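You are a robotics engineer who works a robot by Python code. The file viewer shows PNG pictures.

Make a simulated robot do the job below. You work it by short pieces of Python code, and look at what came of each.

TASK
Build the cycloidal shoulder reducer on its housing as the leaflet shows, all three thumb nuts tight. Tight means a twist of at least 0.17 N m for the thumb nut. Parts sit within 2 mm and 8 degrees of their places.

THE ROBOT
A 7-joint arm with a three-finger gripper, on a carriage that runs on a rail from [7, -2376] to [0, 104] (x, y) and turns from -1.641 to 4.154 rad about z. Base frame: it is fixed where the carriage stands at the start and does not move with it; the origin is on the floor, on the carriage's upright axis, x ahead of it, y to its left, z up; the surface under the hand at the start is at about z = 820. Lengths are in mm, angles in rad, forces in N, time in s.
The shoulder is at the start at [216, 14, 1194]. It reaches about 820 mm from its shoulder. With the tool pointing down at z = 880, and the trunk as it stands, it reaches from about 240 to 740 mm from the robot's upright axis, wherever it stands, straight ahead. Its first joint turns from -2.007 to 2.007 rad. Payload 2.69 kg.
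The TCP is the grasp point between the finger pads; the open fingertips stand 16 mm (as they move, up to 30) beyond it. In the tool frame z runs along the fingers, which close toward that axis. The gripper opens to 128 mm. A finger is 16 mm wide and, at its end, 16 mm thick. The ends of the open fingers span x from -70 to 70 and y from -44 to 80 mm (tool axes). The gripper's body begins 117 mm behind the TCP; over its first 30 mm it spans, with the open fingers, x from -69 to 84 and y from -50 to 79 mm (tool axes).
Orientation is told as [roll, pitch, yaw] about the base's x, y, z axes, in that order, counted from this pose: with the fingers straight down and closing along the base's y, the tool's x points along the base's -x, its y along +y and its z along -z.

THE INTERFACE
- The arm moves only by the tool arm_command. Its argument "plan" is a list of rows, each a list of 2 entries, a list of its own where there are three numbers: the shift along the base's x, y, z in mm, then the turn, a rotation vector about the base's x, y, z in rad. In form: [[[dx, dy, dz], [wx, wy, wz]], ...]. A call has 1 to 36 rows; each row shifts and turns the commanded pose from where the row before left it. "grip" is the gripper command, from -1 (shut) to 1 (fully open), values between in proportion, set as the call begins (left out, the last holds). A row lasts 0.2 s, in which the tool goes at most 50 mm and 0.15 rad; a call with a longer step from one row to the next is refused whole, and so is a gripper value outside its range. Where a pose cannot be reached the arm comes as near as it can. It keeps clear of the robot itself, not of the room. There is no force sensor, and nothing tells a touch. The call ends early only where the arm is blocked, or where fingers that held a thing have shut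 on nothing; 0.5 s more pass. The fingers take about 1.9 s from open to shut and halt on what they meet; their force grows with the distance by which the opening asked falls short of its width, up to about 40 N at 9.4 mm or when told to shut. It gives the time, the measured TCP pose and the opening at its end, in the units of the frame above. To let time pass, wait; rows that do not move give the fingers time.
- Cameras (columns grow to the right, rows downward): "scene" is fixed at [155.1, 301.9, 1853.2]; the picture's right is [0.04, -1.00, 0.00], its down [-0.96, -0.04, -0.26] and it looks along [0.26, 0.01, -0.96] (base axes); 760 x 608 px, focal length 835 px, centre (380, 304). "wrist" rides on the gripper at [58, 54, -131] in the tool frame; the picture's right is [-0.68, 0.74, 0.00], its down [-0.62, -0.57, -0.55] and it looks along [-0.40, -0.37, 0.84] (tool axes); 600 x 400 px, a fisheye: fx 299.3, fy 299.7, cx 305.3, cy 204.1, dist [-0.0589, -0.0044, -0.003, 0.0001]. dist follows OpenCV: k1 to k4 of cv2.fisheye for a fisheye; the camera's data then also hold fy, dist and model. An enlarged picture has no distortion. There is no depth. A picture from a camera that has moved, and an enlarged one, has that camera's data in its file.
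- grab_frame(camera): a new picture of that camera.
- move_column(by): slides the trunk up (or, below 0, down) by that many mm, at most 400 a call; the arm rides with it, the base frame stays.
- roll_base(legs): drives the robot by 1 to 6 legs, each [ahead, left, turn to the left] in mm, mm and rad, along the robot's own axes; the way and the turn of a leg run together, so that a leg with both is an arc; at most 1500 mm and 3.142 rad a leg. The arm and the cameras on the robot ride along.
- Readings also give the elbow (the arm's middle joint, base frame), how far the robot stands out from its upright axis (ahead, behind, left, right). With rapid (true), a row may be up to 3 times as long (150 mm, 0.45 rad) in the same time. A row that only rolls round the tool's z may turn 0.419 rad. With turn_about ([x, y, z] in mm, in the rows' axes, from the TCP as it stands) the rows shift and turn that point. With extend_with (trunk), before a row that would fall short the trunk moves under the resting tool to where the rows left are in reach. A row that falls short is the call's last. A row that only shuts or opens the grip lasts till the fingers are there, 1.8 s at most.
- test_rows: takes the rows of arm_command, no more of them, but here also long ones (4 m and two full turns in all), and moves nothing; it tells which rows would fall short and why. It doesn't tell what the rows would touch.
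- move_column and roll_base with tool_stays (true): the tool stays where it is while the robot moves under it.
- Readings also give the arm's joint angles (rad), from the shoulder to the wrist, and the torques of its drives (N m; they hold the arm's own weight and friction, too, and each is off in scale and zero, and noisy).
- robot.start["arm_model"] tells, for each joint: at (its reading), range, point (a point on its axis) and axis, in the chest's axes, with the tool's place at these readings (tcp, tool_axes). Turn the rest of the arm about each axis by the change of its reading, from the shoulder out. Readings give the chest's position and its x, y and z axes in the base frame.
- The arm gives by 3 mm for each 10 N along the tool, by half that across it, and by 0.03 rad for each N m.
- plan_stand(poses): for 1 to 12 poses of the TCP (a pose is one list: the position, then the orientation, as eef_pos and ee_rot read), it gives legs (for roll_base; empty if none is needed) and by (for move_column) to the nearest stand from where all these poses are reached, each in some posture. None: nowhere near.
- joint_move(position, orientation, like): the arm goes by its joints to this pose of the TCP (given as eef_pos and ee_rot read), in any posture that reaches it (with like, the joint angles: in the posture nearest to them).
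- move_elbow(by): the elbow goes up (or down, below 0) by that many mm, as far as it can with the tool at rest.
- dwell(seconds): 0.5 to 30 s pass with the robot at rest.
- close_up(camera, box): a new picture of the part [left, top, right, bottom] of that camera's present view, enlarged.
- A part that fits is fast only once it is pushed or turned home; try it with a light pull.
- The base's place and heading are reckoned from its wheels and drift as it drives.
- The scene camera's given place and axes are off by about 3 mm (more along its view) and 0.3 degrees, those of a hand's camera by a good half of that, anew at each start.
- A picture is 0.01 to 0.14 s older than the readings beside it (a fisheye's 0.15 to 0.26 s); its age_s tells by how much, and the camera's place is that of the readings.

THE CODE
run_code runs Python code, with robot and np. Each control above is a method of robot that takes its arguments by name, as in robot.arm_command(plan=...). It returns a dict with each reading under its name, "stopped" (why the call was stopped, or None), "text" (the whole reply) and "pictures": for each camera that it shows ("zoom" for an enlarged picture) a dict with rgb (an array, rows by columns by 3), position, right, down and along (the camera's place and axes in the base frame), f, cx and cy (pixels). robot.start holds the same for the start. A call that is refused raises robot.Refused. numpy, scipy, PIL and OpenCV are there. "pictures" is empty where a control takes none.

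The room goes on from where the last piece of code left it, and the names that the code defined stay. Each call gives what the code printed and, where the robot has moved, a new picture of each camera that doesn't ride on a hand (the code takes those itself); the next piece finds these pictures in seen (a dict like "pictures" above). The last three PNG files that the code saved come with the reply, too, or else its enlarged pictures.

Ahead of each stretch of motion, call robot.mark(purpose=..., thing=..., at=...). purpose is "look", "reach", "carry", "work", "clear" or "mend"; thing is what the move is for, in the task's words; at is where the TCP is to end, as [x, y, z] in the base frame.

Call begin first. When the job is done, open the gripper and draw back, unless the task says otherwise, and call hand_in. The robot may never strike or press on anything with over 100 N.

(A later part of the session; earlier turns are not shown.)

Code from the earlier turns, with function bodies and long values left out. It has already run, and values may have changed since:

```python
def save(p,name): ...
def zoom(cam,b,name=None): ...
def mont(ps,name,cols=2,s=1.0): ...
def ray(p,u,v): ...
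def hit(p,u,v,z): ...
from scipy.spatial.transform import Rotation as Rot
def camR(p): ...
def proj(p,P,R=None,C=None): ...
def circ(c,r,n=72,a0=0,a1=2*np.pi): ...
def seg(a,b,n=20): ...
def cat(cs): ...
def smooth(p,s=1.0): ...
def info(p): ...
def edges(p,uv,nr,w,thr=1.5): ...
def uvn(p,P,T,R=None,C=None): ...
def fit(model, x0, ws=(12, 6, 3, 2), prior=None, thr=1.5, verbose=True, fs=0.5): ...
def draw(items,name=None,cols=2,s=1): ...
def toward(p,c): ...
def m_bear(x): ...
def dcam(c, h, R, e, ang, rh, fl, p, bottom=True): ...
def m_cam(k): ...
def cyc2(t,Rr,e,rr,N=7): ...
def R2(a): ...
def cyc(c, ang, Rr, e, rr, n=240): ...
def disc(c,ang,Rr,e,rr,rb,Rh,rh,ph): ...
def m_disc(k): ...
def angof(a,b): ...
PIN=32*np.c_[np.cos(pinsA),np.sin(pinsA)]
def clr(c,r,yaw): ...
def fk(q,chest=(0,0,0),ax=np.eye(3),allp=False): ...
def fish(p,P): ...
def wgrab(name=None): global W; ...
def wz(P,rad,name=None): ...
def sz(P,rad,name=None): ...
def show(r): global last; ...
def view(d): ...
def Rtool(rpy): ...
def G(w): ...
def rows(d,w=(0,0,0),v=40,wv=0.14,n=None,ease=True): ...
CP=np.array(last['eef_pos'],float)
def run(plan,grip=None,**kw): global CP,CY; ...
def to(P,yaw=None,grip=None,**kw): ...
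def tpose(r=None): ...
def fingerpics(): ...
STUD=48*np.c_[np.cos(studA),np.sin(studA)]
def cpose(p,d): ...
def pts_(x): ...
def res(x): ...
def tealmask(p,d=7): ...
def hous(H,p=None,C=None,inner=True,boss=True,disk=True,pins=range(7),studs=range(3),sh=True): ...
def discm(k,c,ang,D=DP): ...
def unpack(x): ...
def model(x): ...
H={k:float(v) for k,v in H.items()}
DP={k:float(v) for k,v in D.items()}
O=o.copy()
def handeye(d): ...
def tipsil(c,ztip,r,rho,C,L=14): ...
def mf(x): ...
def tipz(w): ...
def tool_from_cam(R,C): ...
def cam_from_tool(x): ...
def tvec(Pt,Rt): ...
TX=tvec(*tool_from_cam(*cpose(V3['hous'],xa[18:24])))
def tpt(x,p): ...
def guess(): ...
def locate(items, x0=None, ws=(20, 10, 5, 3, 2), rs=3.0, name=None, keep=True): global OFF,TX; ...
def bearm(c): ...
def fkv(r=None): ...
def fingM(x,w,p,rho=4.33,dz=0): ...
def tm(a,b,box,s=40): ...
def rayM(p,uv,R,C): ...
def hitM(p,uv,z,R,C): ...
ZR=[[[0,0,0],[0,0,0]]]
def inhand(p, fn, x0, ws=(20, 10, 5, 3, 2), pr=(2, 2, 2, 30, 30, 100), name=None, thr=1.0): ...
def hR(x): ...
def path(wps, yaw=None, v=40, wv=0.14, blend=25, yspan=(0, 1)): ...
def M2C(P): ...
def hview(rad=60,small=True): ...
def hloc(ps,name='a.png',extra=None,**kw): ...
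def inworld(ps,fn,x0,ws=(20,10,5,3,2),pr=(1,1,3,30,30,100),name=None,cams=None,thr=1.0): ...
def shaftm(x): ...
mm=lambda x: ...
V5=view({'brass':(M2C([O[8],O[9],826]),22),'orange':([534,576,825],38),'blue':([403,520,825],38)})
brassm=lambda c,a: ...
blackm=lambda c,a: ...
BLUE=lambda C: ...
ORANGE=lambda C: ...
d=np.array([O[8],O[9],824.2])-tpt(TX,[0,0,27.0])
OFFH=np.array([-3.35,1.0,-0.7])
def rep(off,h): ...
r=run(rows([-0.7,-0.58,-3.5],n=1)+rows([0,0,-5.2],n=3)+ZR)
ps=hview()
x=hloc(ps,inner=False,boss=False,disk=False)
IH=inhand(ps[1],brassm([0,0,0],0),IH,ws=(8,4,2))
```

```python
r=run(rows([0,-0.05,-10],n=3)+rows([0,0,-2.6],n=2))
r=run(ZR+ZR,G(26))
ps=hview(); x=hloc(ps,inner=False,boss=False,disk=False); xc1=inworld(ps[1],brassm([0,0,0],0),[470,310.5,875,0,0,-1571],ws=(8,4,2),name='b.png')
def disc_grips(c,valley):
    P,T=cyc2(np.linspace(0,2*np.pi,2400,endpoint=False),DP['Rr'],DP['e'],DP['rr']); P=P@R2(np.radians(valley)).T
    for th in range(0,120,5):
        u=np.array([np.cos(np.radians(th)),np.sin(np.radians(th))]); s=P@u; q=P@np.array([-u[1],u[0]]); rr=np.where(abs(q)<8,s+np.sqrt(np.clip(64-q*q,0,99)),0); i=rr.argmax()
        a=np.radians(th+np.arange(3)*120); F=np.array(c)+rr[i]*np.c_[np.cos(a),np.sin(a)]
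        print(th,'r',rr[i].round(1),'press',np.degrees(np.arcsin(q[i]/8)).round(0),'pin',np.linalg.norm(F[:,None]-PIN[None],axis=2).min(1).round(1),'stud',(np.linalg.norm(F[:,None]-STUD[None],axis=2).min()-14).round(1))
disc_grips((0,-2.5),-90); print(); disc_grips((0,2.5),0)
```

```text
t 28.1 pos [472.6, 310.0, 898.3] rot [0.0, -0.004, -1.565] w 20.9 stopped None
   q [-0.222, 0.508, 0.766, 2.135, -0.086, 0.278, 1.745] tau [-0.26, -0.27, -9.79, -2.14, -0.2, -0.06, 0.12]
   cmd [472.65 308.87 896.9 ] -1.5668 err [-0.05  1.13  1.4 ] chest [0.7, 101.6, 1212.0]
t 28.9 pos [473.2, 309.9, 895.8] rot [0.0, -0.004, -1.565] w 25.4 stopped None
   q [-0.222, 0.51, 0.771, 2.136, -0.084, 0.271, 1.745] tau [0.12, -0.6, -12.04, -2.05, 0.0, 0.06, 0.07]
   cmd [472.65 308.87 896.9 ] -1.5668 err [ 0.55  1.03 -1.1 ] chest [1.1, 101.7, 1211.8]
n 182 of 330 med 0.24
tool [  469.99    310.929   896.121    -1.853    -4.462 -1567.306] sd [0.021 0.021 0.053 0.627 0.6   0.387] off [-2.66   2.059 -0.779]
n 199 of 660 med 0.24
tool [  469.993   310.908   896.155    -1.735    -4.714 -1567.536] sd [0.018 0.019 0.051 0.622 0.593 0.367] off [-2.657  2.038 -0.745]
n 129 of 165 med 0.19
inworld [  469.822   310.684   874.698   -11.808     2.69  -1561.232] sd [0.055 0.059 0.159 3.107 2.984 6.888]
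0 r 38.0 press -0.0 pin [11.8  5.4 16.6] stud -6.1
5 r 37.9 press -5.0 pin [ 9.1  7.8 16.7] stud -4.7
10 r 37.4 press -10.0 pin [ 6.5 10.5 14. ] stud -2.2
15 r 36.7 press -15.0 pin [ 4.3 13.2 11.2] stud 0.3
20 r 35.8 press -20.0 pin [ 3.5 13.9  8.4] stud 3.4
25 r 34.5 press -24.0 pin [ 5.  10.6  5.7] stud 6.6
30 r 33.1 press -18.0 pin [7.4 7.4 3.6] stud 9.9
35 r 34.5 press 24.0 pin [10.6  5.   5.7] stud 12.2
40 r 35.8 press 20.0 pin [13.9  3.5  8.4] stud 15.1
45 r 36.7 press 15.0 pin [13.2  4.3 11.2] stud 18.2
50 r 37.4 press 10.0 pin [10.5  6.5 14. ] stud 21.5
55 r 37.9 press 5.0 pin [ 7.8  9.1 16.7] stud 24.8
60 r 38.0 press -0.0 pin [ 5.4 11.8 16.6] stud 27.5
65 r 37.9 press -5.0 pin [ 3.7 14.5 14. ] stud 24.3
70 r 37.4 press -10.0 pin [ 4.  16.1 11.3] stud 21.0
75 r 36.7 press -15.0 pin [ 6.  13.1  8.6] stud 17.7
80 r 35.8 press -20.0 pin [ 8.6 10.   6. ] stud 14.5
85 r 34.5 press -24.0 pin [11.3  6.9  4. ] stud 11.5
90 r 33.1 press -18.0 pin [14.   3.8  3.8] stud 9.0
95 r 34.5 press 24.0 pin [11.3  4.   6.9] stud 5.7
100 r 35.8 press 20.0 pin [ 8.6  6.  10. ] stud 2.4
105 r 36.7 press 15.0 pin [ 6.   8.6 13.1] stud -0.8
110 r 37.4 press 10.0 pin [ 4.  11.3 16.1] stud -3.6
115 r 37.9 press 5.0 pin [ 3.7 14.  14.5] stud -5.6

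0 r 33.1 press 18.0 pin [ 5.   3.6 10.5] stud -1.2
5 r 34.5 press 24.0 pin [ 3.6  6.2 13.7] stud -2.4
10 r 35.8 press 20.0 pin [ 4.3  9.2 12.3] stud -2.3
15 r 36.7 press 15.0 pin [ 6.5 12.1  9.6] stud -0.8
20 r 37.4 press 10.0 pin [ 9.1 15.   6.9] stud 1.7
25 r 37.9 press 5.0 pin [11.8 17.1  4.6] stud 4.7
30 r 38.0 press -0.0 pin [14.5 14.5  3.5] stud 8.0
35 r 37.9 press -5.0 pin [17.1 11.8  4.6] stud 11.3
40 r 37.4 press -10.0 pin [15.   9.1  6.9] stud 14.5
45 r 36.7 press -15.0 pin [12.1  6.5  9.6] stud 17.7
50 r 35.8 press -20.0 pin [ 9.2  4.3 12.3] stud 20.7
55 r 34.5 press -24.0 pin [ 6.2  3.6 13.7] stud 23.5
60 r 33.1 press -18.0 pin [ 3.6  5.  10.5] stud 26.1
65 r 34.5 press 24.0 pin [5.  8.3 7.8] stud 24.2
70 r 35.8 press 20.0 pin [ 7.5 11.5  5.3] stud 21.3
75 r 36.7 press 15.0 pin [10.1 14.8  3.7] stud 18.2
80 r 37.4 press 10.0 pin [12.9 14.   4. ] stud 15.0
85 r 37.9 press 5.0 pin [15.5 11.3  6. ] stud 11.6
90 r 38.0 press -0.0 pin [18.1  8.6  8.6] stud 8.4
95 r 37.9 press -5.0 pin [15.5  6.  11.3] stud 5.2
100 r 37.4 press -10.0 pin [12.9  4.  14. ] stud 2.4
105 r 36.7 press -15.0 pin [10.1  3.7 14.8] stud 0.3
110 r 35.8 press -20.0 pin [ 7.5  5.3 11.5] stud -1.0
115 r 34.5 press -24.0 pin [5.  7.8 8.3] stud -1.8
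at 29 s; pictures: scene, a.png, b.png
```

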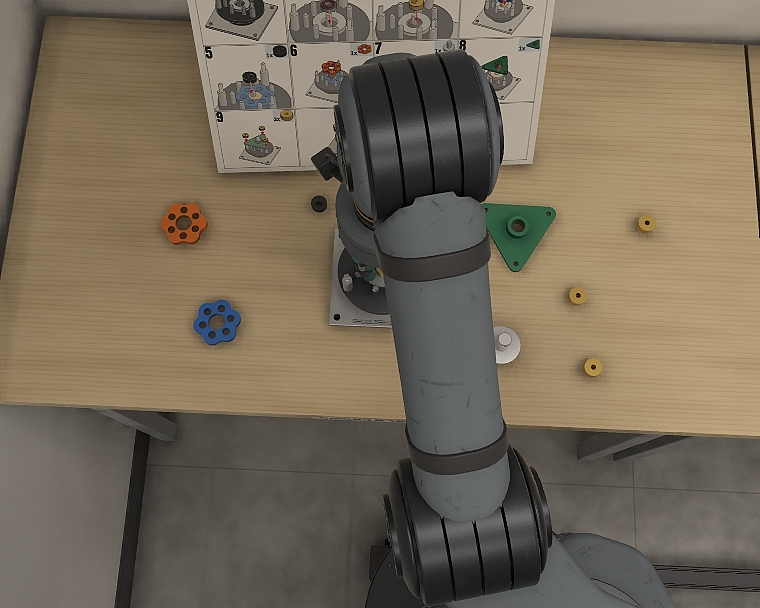

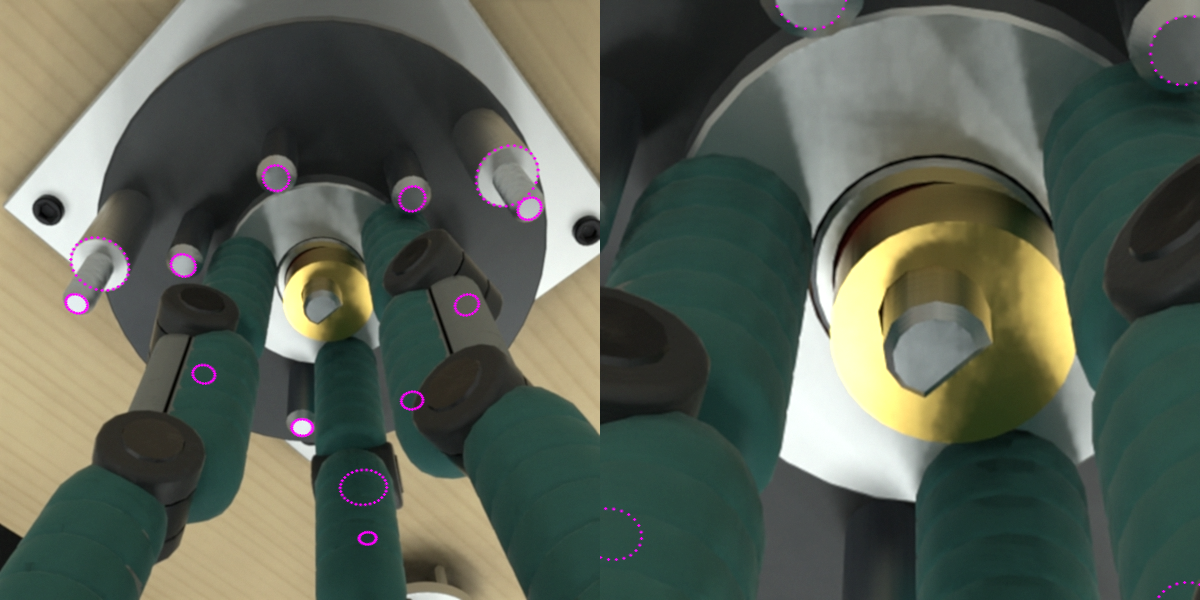

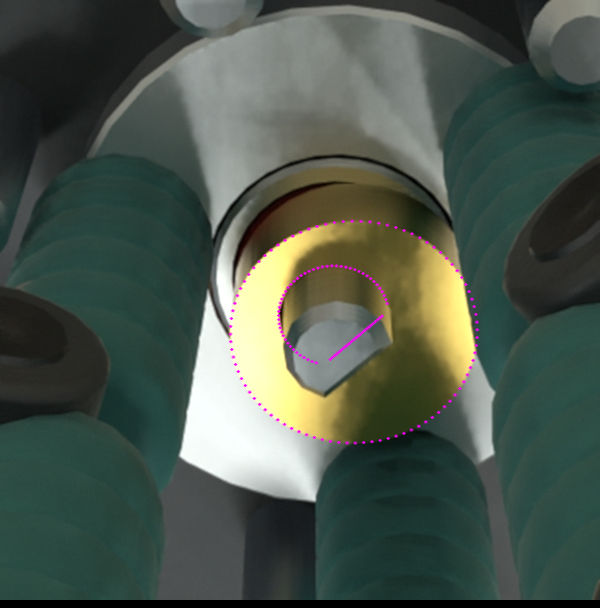

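```python
def tipz(w): return 29.98-65+np.sqrt(65**2-(w/2-22.3)**2)
robot.mark(purpose='clear',thing='brass cam',at=[473,309,940])
r=run(rows([0,0,10],n=1)+rows([0,0,34],n=2))
OFF=np.array([-2.8,1.2,-0.7])
robot.mark(purpose='reach',thing='blue disc',at=[405,518,854])
r=run(path([M2C([462,340,962]),M2C([O[11],O[12],925]),M2C([O[11],O[12],864])],yaw=O[13]+np.radians(60-90)+0.003,blend=45)+ZR,G(60))
V6=view({'blue':(M2C([O[11],O[12],826]),42),'hous':([470,313,875],55),'black':([571,400,825],22)})
x=locate([(V6['blue'],BLUE)],name='a.png'); print(tpt(x,[0,0,27]),O[11:14],O[13]-np.pi/6)
sh1=sz([474,312,870],30,'b.png'); xc1=inworld(sh1,brassm([0,0,0],0),[470,310.5,875,0,0,-1571],ws=(6,4,2),pr=(1,1,0.05,1,1,50))
save(W,'w.png')
```

```text
t 30.0 pos [472.7, 309.6, 941.2] rot [0.002, -0.004, -1.565] w 25.6 stopped None
   q [-0.211, 0.494, 0.623, 2.154, -0.119, 0.421, 1.709] tau [0.6, -1.08, -11.0, -3.06, -0.12, 0.14, 0.07]
   cmd [472.65 308.87 940.9 ] -1.5668 err [0.05 0.73 0.3 ] chest [1.1, 101.7, 1211.8]
t 32.3 pos [404.9, 516.9, 864.2] rot [-0.006, 0.0, -1.283] w 59.7 stopped None
   q [-0.506, 0.281, 0.962, 1.815, -0.099, 0.428, 1.913] tau [0.34, -0.55, -14.08, -2.59, 0.03, -0.03, 0.08]
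   cmd [404.679 518.248 864.7  ] -1.2846 err [ 0.221 -1.348 -0.5  ] chest [1.3, 101.8, 1211.9]
n 461 of 480 med 0.13
tool [  401.707   519.478   865.248    -7.978    -1.401 -1287.949] sd [0.024 0.021 0.041 0.591 0.601 0.349] off [-2.971  1.23   0.548]
[401.511 519.382 838.249] [401.879 519.448  -0.764] -1.2875886681850464
n 152 of 165 med 0.23
inworld [  469.815   310.757   874.999    -0.109     0.073 -1574.063] sd [0.012 0.007 0.025 0.497 0.493 4.918]
at 32 s; pictures: scene, a.png, b.png, w.png
```

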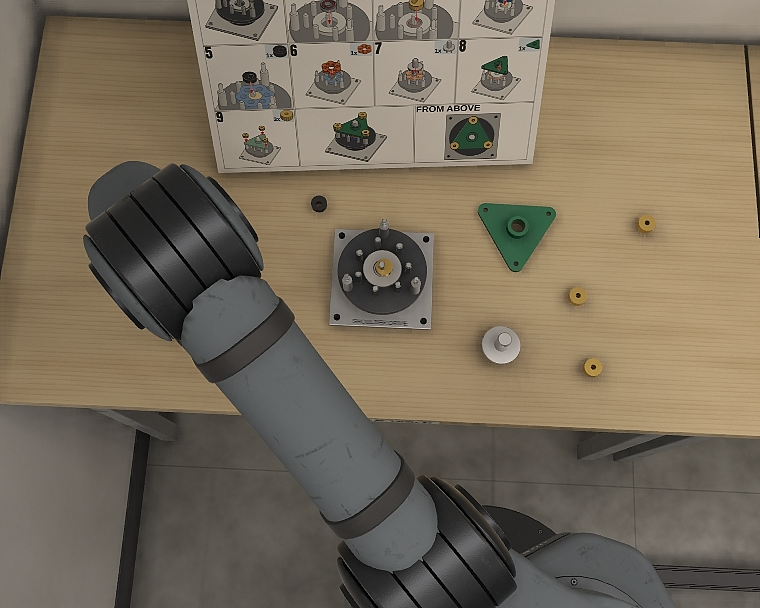

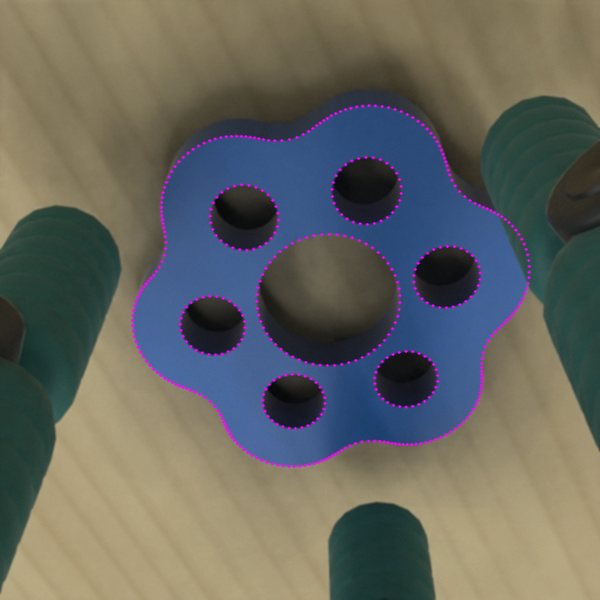

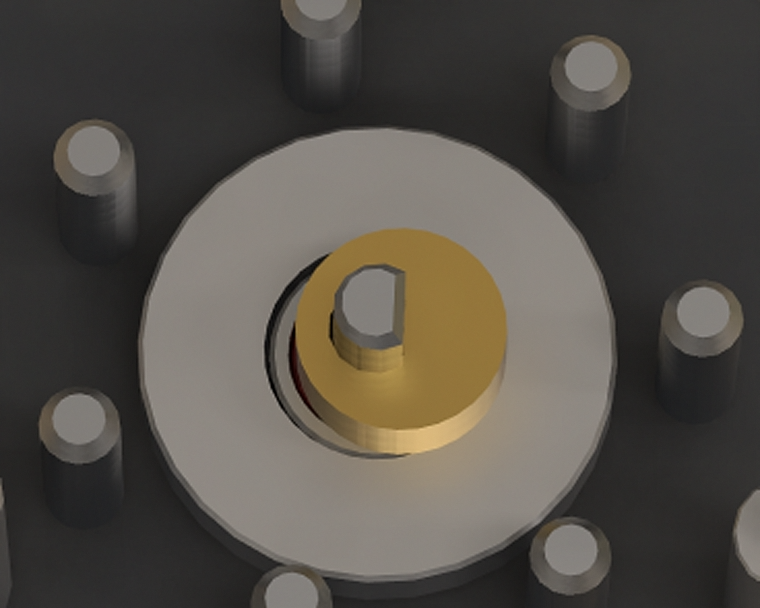

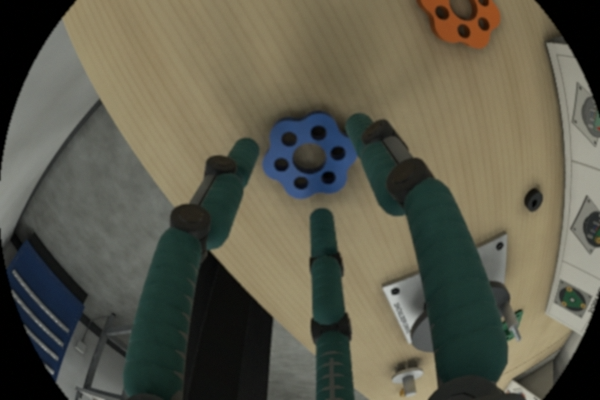

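```python
r=run(rows([0.35,0.05,-6],n=1)+rows([0,0,853.5-CP[2]+6],n=2))
r=run(ZR,G(44))
wgrab(); pb=wz(M2C([O[11],O[12],826]),42)
bluem=discm('blue',[0,0,0],0,DP)
IH=inhand(pb,bluem,[0,0,25,0,0,523.6],name='a.png')
```

```text
t 33.5 pos [404.7, 518.7, 853.7] rot [-0.004, 0.002, -1.283] w 59.7 stopped None
   q [-0.508, 0.283, 0.991, 1.805, -0.091, 0.403, 1.918] tau [0.37, -0.48, -14.07, -2.36, 0.04, -0.04, 0.08]
   cmd [405.029 518.298 853.5  ] -1.2846 err [-0.329  0.402  0.2  ] chest [1.0, 101.6, 1211.8]
t 34.5 pos [404.9, 518.6, 853.8] rot [-0.004, 0.002, -1.283] w 50.5 stopped None
   q [-0.508, 0.283, 0.991, 1.805, -0.091, 0.403, 1.918] tau [-0.07, -0.54, -14.18, -2.57, -0.07, 0.02, 0.09]
   cmd [405.029 518.298 853.5  ] -1.2846 err [-0.129  0.302  0.3  ] chest [1.1, 101.7, 1211.8]
n 378 of 480 med 0.13
inhand [ -0.075  -0.094  25.868   6.789  -0.046 518.695] sd [0.024 0.022 0.067 1.082 1.149 0.462]
at 35 s; pictures: scene, a.png
```

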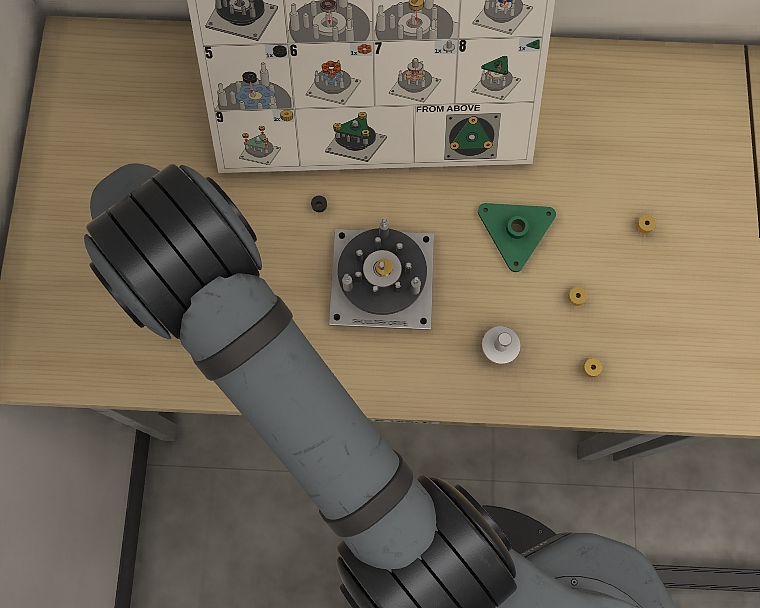

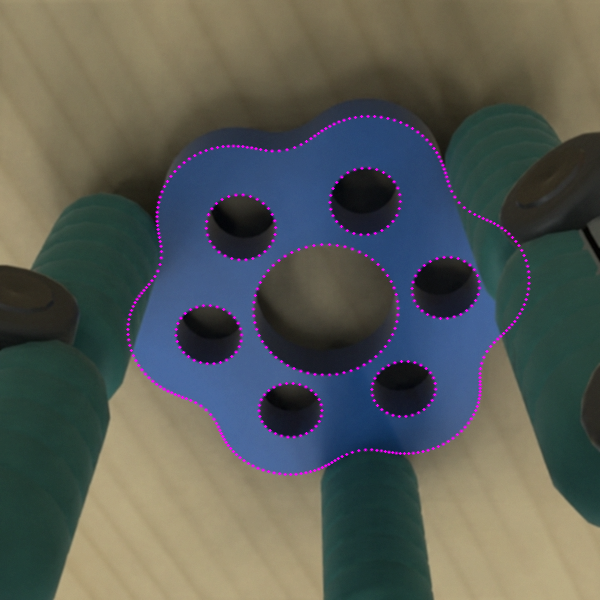

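```python
robot.mark(purpose='carry',thing='blue disc',at=[472.5,309,914])
OFF=np.array([-2.6,1.8,0.3]); CAM1=np.array([469.82,310.73])
r=run(rows([0,0,4],n=1)); 
r=run(path([CP+[0,0,80],M2C([450,380,962]),M2C([*CAM1,962]),M2C([*CAM1,920])],yaw=-1.0405,v=36)+ZR+ZR)
def hview(rad=60,r2=26):
    wgrab(); ps=[wz(M2C([470,313,880]),rad)]
    P,R=tpose(); ps.append(wz(P+R@[0,0,30],r2))
    return ps
ps=hview(62,40); x=hloc(ps,inner=False,boss=False,disk=False); IH=inhand(ps[1],bluem,IH,ws=(8,4,2),name='b.png'); rep(0,8)
```

```text
t 35.1 pos [405.5, 519.2, 857.2] rot [-0.004, 0.002, -1.283] w 50.5 stopped None
   q [-0.508, 0.283, 0.983, 1.806, -0.094, 0.412, 1.916] tau [0.49, -0.58, -14.08, -2.37, 0.02, -0.04, 0.06]
   cmd [405.029 518.298 857.5  ] -1.2846 err [ 0.471  0.902 -0.3  ] chest [1.0, 101.7, 1211.8]
t 38.0 pos [474.0, 307.5, 918.9] rot [-0.001, -0.004, -1.045] w 50.5 stopped None
   q [-0.15, 0.405, 0.688, 2.168, -0.099, 0.333, 1.241] tau [0.02, -0.69, -12.1, -2.37, -0.01, -0.01, 0.08]
   cmd [472.42 308.93 919.7 ] -1.0405 err [ 1.58 -1.43 -0.8 ] chest [1.1, 101.5, 1211.9]
n 217 of 330 med 0.27
tool [  470.284   310.304   919.291    -3.465    -4.267 -1046.554] sd [0.025 0.026 0.058 0.592 0.653 0.356] off [-2.136  1.374 -0.409]
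n 359 of 660 med 0.28
tool [  470.294   310.271   919.269    -4.046    -4.993 -1046.492] sd [0.021 0.017 0.045 0.486 0.555 0.272] off [-2.126  1.341 -0.431]
n 378 of 480 med 0.14
inhand [ -0.066  -0.13   26.002   4.501   0.235 518.826] sd [0.023 0.02  0.063 1.057 1.107 0.434]
top [470.189 309.984 893.268] bottom [470.211 309.953 885.268] normal [-0.003  0.004  1.   ] yaw -30.23
at 38 s; pictures: scene, a.png, b.png
```

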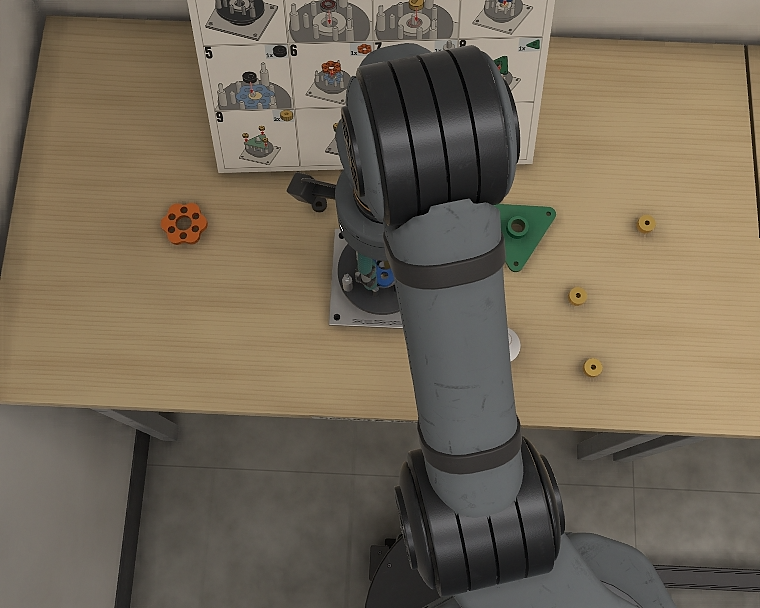

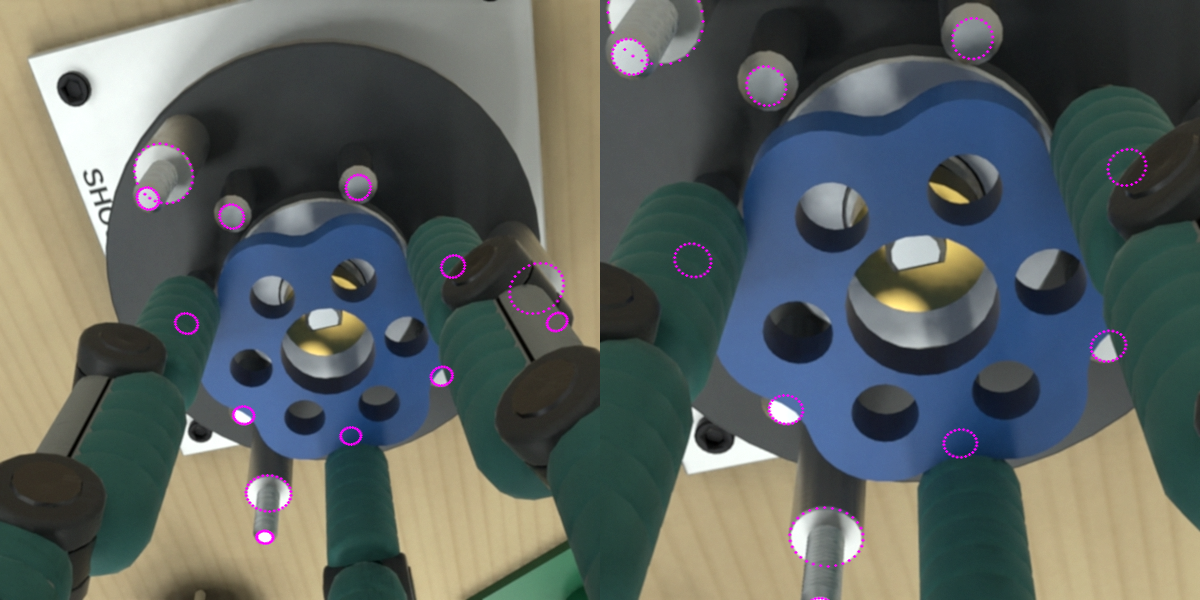

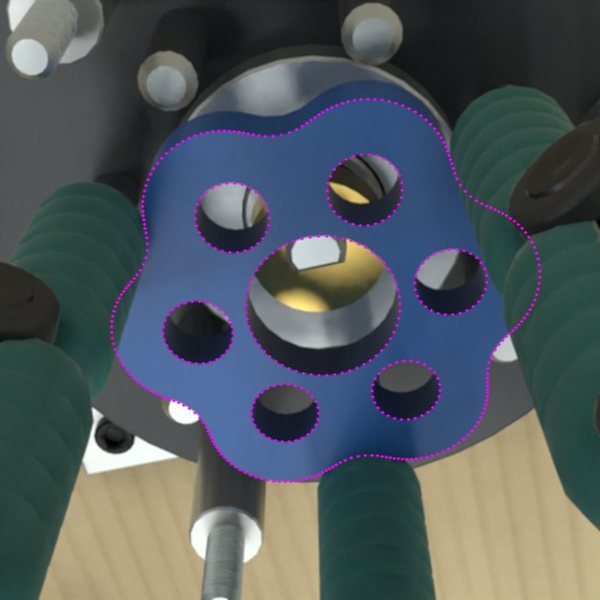

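```python
r=run(rows([-0.38,0.74,-1.5],[0,0,0.004],n=1)+rows([0,0,-3.2],n=2)+ZR+ZR)
ps=hview(62,40); x=hloc(ps,inner=False,boss=False,disk=False); IH=inhand(ps[1],bluem,IH,ws=(8,4,2)); rep(0,8)
sh2=sz([474,312,880],30,'b.png')
```

```text
t 39.1 pos [473.3, 309.1, 916.3] rot [-0.004, -0.004, -1.034] w 50.5 stopped None
   q [-0.152, 0.405, 0.702, 2.168, -0.098, 0.318, 1.239] tau [-0.12, -0.59, -11.81, -2.33, -0.07, 0.08, 0.13]
   cmd [472.04 309.67 915.  ] -1.0365 err [ 1.26 -0.57  1.3 ] chest [1.1, 101.7, 1211.8]
n 225 of 330 med 0.27
tool [  469.812   311.344   915.382    -5.325    -4.493 -1037.237] sd [0.024 0.027 0.06  0.599 0.651 0.367] off [-2.228  1.674  0.382]
n 387 of 660 med 0.27
tool [  469.782   311.295   915.321    -5.071    -4.876 -1037.311] sd [0.018 0.016 0.042 0.463 0.531 0.251] off [-2.258  1.625  0.321]
n 378 of 480 med 0.12
inhand [ -0.062  -0.089  25.869   4.447  -0.054 518.973] sd [0.022 0.02  0.062 1.025 1.084 0.429]
top [469.687 311.021 889.453] bottom [469.703 310.985 881.453] normal [-0.002  0.005  1.   ] yaw -29.7
at 39 s; pictures: scene, a.png, b.png
```

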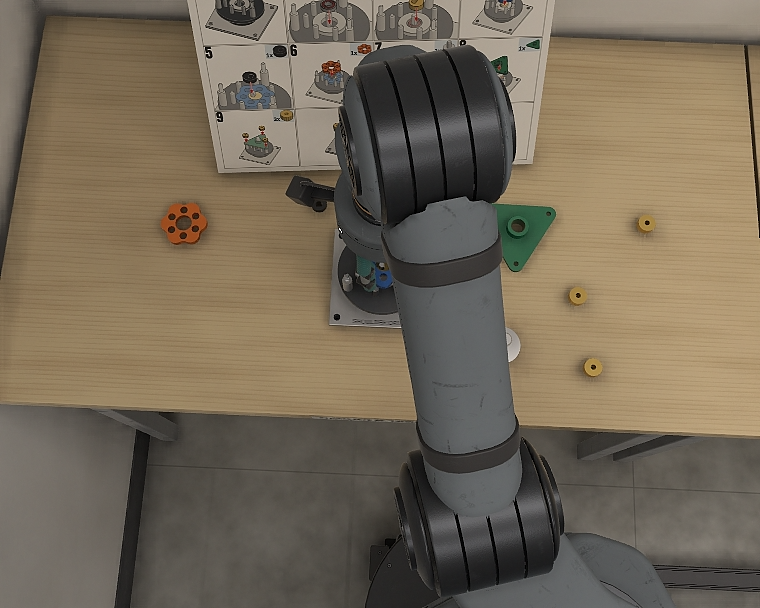

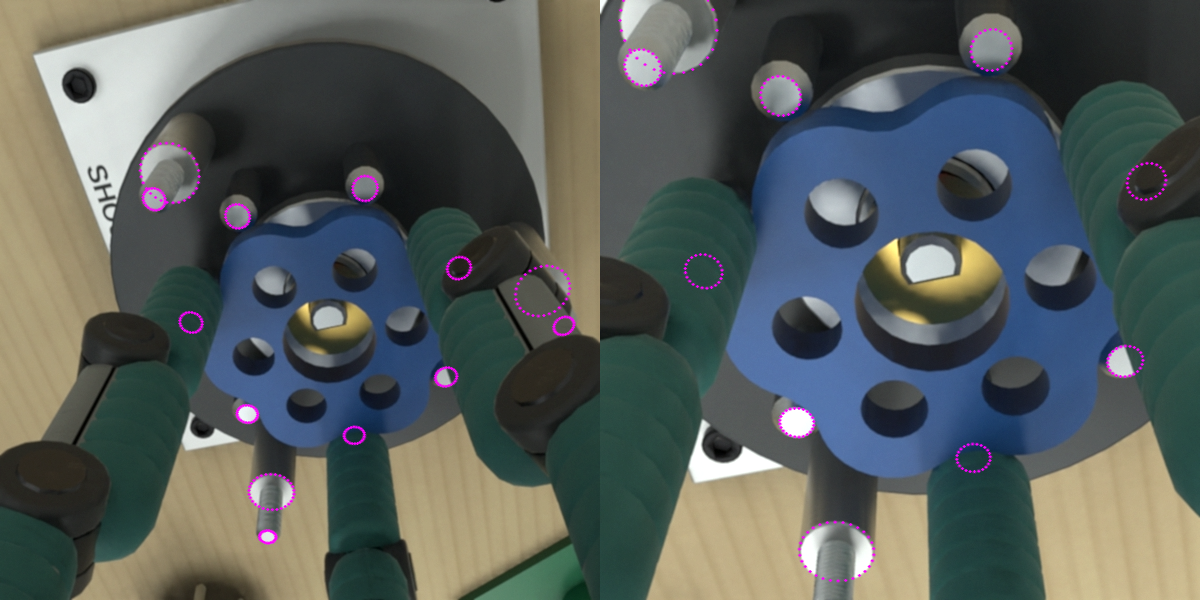

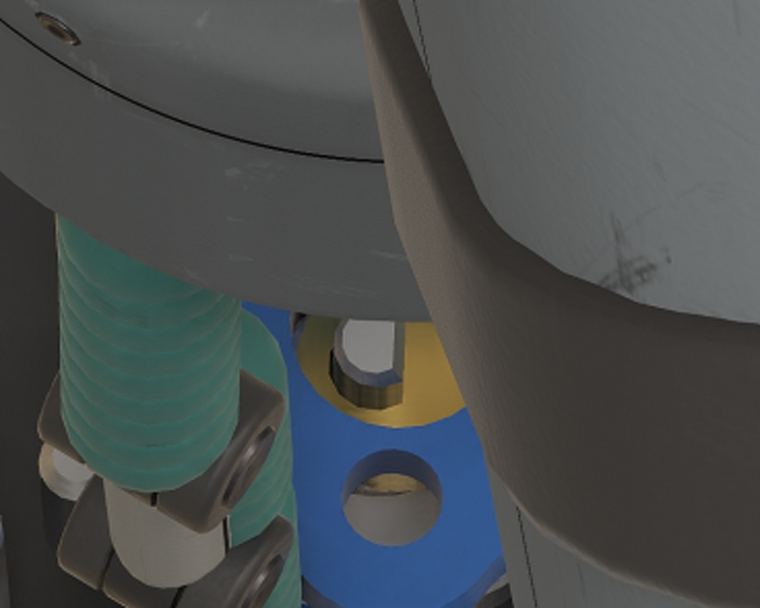

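```python
r=run(rows([0.1,-0.28,-1.1],n=1)+ZR+ZR)
ps=hview(62,40); x=hloc(ps,inner=False,boss=False,disk=False); IH=inhand(ps[1],bluem,IH,ws=(8,4,2)); b,yw=rep(0,8)
```

```text
t 39.8 pos [472.7, 310.3, 914.4] rot [-0.004, -0.002, -1.034] w 50.5 stopped None
   q [-0.152, 0.405, 0.705, 2.166, -0.098, 0.314, 1.241] tau [-0.08, -0.83, -11.77, -2.32, -0.06, 0.03, 0.13]
   cmd [472.14 309.39 913.9 ] -1.0365 err [0.56 0.91 0.5 ] chest [1.0, 101.7, 1211.8]
n 222 of 330 med 0.27
tool [  469.823   311.352   914.301    -5.515    -2.727 -1037.576] sd [0.023 0.025 0.059 0.597 0.645 0.361] off [-2.317  1.962  0.401]
n 384 of 660 med 0.28
tool [  469.791   311.307   914.199    -5.728    -3.36  -1037.678] sd [0.018 0.016 0.041 0.464 0.532 0.248] off [-2.349  1.917  0.299]
n 378 of 480 med 0.12
inhand [ -0.065  -0.04   25.727   4.795   0.068 519.14 ] sd [0.022 0.02  0.061 1.017 1.078 0.428]
top [469.706 311.082 888.473] bottom [469.713 311.055 880.473] normal [-0.001  0.003  1.   ] yaw -29.71
at 40 s; pictures: scene, a.png
```

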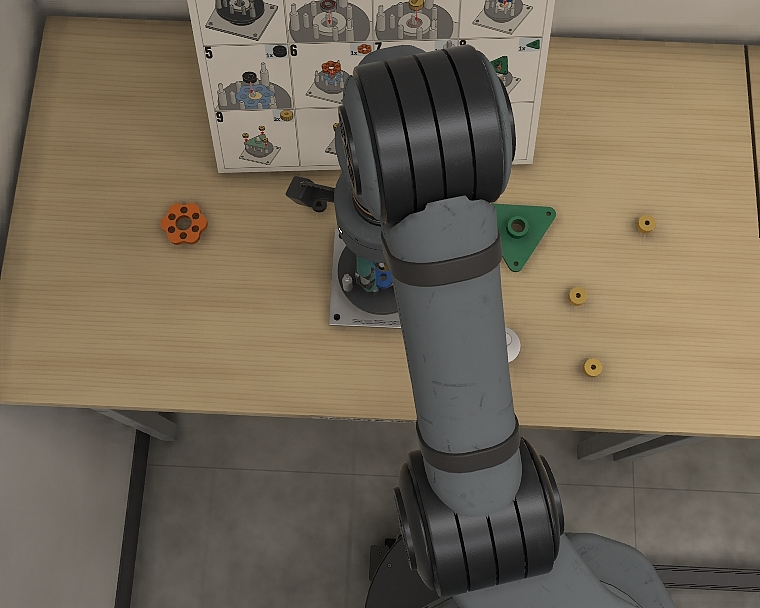

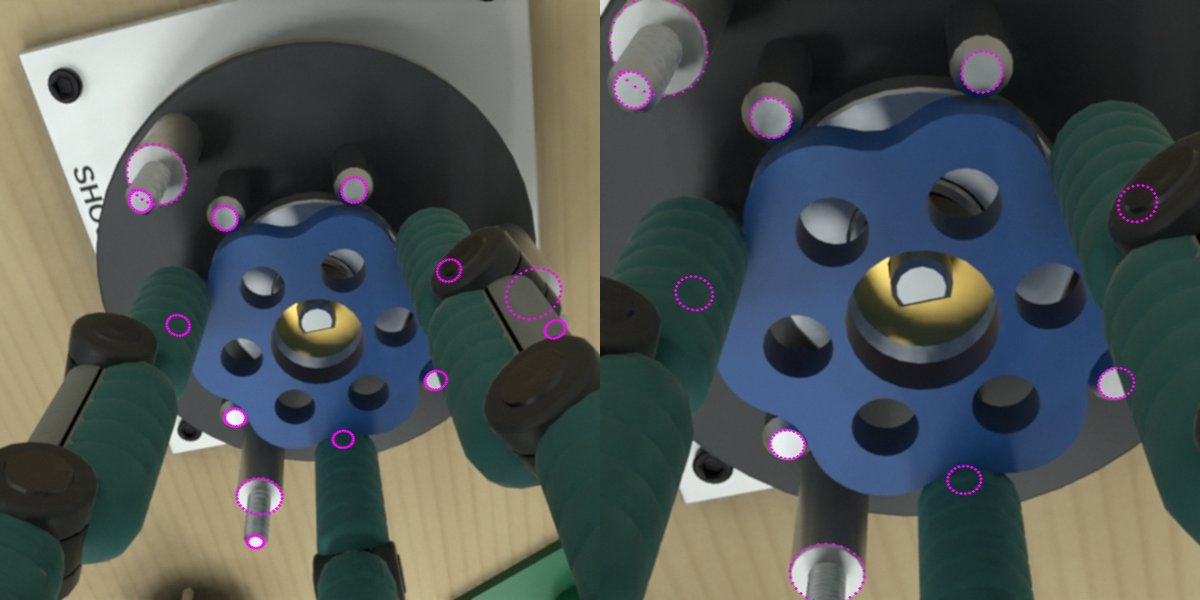

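```python
r=run(rows([0.08,-0.3,-0.1],n=1)+ZR+ZR)
ps=hview(62,40); x=hloc(ps,inner=False,boss=False,disk=False); IH[2]=25.87; IH=inhand(ps[1],bluem,IH,ws=(8,4,2),pr=(2,2,0.03,30,30,100)); b,yw=rep(0,8)
if np.linalg.norm(b[:2]-CAM1)<0.2:
    r=run(ZR+ZR+ZR,G(55))
    ps=hview(62,40); x=hloc(ps,inner=False,boss=False,disk=False); xd1=inworld(ps[1],bluem,[*CAM1,875,0,0,-523.6],ws=(12,6,3,2),name='b.png')
```

```text
t 40.5 pos [472.7, 310.4, 914.4] rot [-0.004, -0.002, -1.034] w 50.5 stopped None
   q [-0.152, 0.405, 0.705, 2.166, -0.098, 0.314, 1.241] tau [0.16, -0.43, -11.56, -2.41, -0.07, 0.07, 0.14]
   cmd [472.22 309.09 913.8 ] -1.0365 err [0.48 1.31 0.6 ] chest [1.1, 101.7, 1211.8]
n 230 of 330 med 0.28
tool [  469.731   311.315   914.396    -5.532    -2.78  -1037.78 ] sd [0.023 0.025 0.058 0.577 0.65  0.353] off [-2.489  2.225  0.596]
n 387 of 660 med 0.27
tool [  469.702   311.289   914.327    -5.579    -3.403 -1037.772] sd [0.018 0.016 0.041 0.456 0.535 0.245] off [-2.518  2.199  0.527]
n 377 of 480 med 0.13
inhand [ -0.114  -0.081  25.863   3.301  -1.481 519.177] sd [0.008 0.008 0.015 0.85  0.824 0.433]
top [469.61  311.001 888.465] bottom [469.615 310.958 880.465] normal [-0.001  0.005  1.   ] yaw -29.71
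at 41 s; pictures: scene, a.png
```

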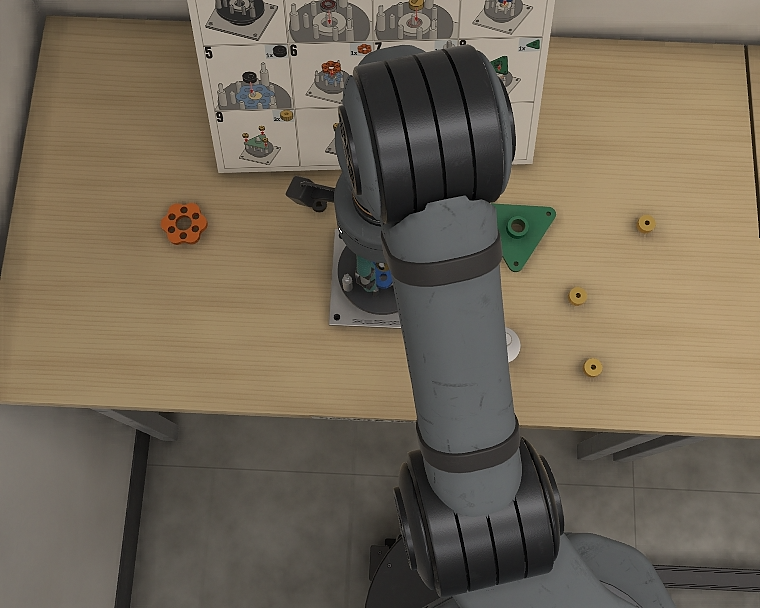

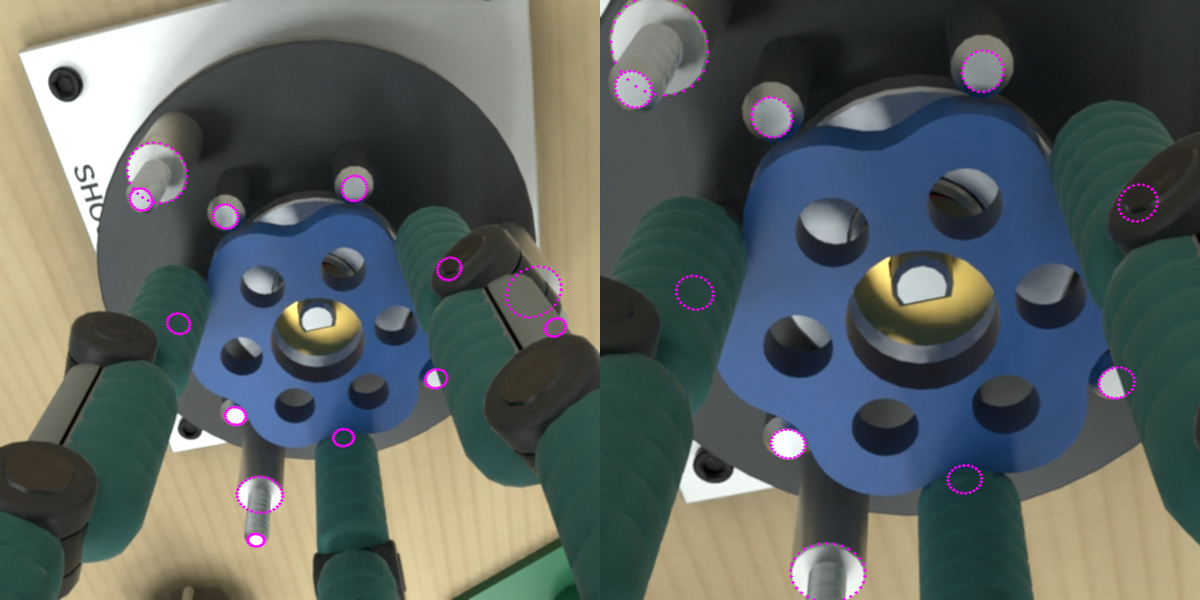

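```python
r=run(rows([0.1,-0.22,0],n=1)+ZR+ZR)
ps=hview(62,40); x=hloc(ps,inner=False,boss=False,disk=False); IH[2]=25.87; IH=inhand(ps[1],bluem,IH,ws=(8,4,2),pr=(2,2,0.03,30,30,100)); b,yw=rep(0,8)
if np.linalg.norm(b[:2]-CAM1)<0.36:
    r=run(ZR+ZR+ZR,G(55))
    ps=hview(62,40); x=hloc(ps,inner=False,boss=False,disk=False); xd1=inworld(ps[1],bluem,[*CAM1,875,0,0,-523.6],ws=(12,6,3,2),name='b.png')
```

```text
t 41.2 pos [472.7, 310.3, 914.4] rot [-0.004, -0.002, -1.034] w 50.5 stopped None
   q [-0.152, 0.405, 0.705, 2.166, -0.098, 0.314, 1.241] tau [0.06, -0.63, -11.6, -2.36, -0.07, 0.03, 0.09]
   cmd [472.32 308.87 913.8 ] -1.0365 err [0.38 1.43 0.6 ] chest [1.1, 101.7, 1211.8]
n 225 of 330 med 0.29
tool [  469.714   311.322   914.365    -5.474    -2.697 -1037.632] sd [0.023 0.025 0.059 0.583 0.649 0.356] off [-2.606  2.452  0.565]
n 383 of 660 med 0.26
tool [  469.675   311.286   914.311    -5.428    -3.322 -1037.748] sd [0.018 0.016 0.042 0.459 0.535 0.246] off [-2.645  2.416  0.511]
n 378 of 480 med 0.14
inhand [ -0.114  -0.083  25.863   3.452  -1.605 519.287] sd [0.008 0.008 0.015 0.85  0.821 0.43 ]
top [469.584 311.001 888.449] bottom [469.59  310.959 880.449] normal [-0.001  0.005  1.   ] yaw -29.71
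t 42.2 pos [473.1, 309.4, 914.2] rot [0.0, 0.001, -1.035] w 55.0 stopped None
   q [-0.147, 0.405, 0.703, 2.171, -0.075, 0.309, 1.22] tau [0.03, -0.75, -11.36, -2.4, -0.06, 0.05, 0.09]
   cmd [472.32 308.87 913.8 ] -1.0365 err [0.78 0.53 0.4 ] chest [1.1, 101.7, 1211.8]
n 233 of 330 med 0.24
tool [  469.786   310.47    914.274    -1.794     0.551 -1039.102] sd [0.022 0.025 0.059 0.587 0.64  0.348] off [-2.534  1.6    0.474]
n 404 of 660 med 0.23
tool [  469.767   310.452   914.199    -2.051     0.207 -1039.233] sd [0.017 0.015 0.04  0.448 0.516 0.237] off [-2.553  1.582  0.399]
n 439 of 480 med 0.17
inworld [ 469.86   310.748  875.108    0.404    2.099 -499.671] sd [0.009 0.025 0.058 1.101 1.08  0.439]
at 42 s; pictures: scene, a.png, b.png
```

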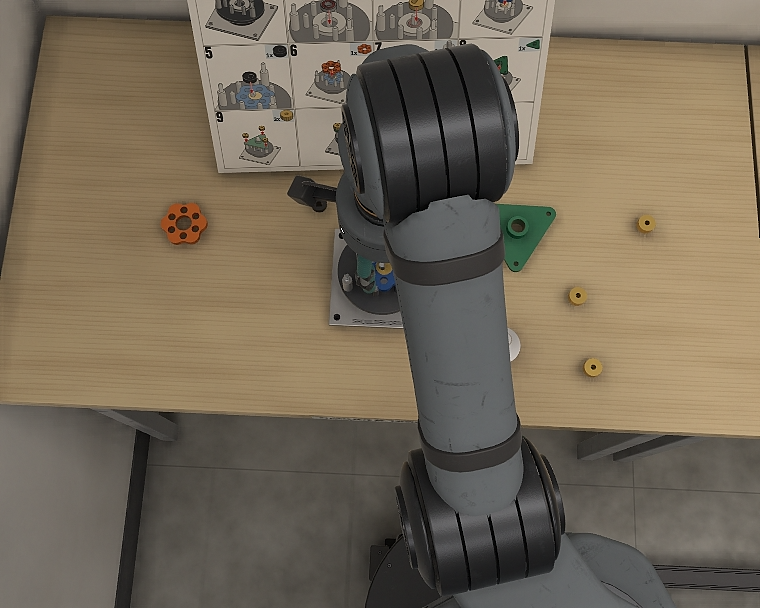

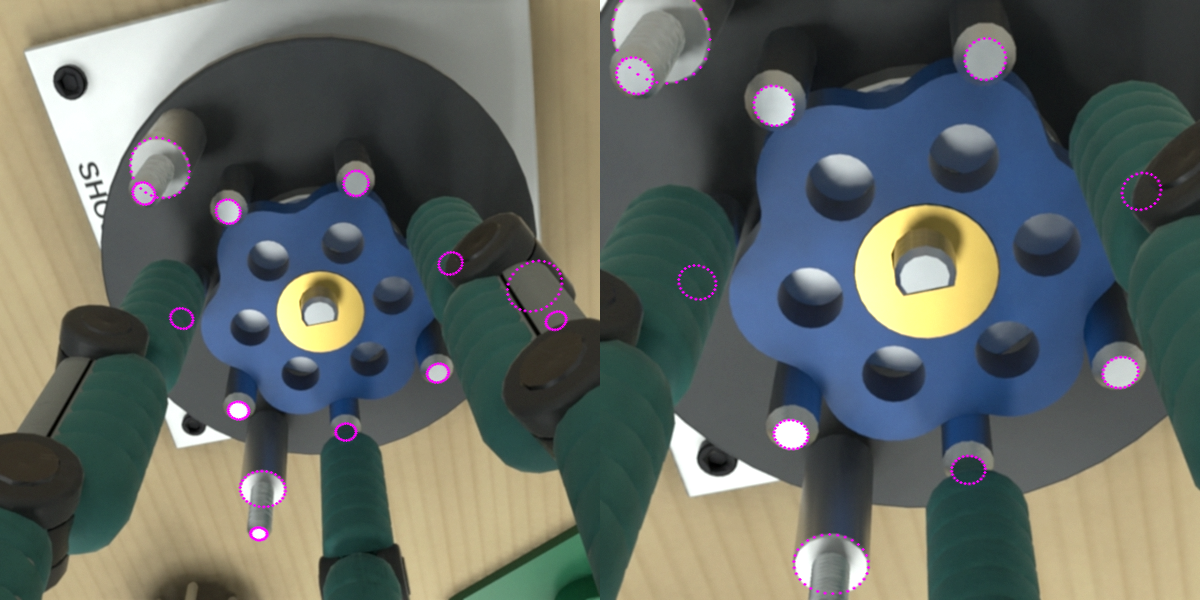

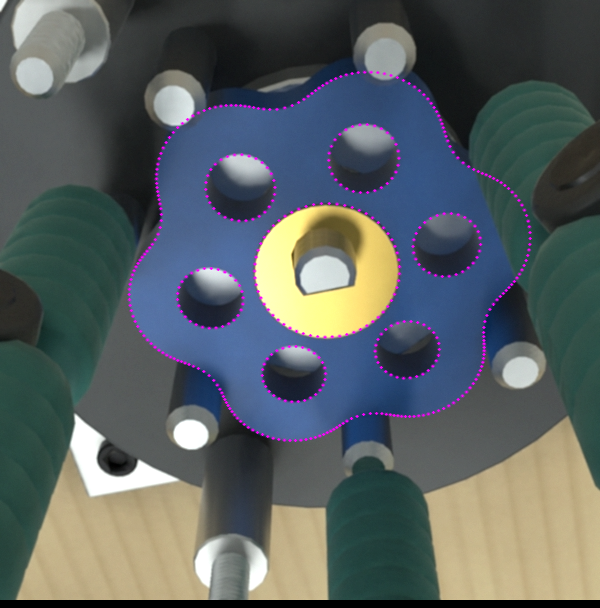

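```python
robot.mark(purpose='clear',thing='blue disc',at=[472,309,945])
r=run(rows([0,0,30],n=2))
OFF=np.array([-2.8,1.2,-0.2])
robot.mark(purpose='reach',thing='black cam',at=[572,400,851])
r=run(path([M2C([485,325,960]),M2C([550,385,945]),M2C([O[5],O[6],905]),M2C([O[5],O[6],862])],yaw=O[7]-1.5*np.pi+0.003,blend=30)+ZR+ZR,G(30))
V7=view({'black':(M2C([O[5],O[6],826]),22),'hous':([472,312,875],55),'orange':([535,575,825],38)})
x=locate([(V7['black'],lambda C:blackm([O[5],O[6],828],O[7])),(V7['hous'],lambda C:hous(H,None,C,inner=False,boss=False))],name='a.png'); print(tpt(x,[0,0,27]),O[5:8])
```

```text
t 43.1 pos [472.6, 309.5, 943.1] rot [0.002, 0.001, -1.035] w 55.0 stopped None
   q [-0.14, 0.393, 0.607, 2.176, -0.103, 0.414, 1.197] tau [0.67, -1.01, -11.02, -3.02, -0.1, 0.14, 0.07]
   cmd [472.32 308.87 943.8 ] -1.0365 err [ 0.28  0.63 -0.7 ] chest [1.2, 101.7, 1211.8]
t 45.3 pos [572.8, 398.5, 862.7] rot [0.0, -0.004, -1.494] w 29.6 stopped None
   q [-0.18, 0.304, 1.098, 1.436, -0.188, 0.705, 1.714] tau [-0.4, -0.03, -15.93, -3.73, -0.01, -0.07, 0.13]
   cmd [572.001 399.647 862.2  ] -1.4912 err [ 0.799 -1.147  0.5  ] chest [0.9, 101.6, 1211.8]
n 439 of 555 med 0.22
tool [  569.926   400.869   861.65     -2.065    -6.026 -1497.026] sd [0.01  0.017 0.042 0.339 0.288 0.19 ] off [-2.075  1.222 -0.55 ]
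[569.882 400.703 834.65 ] [569.201 400.847   3.218]
at 45 s; pictures: scene, a.png
```

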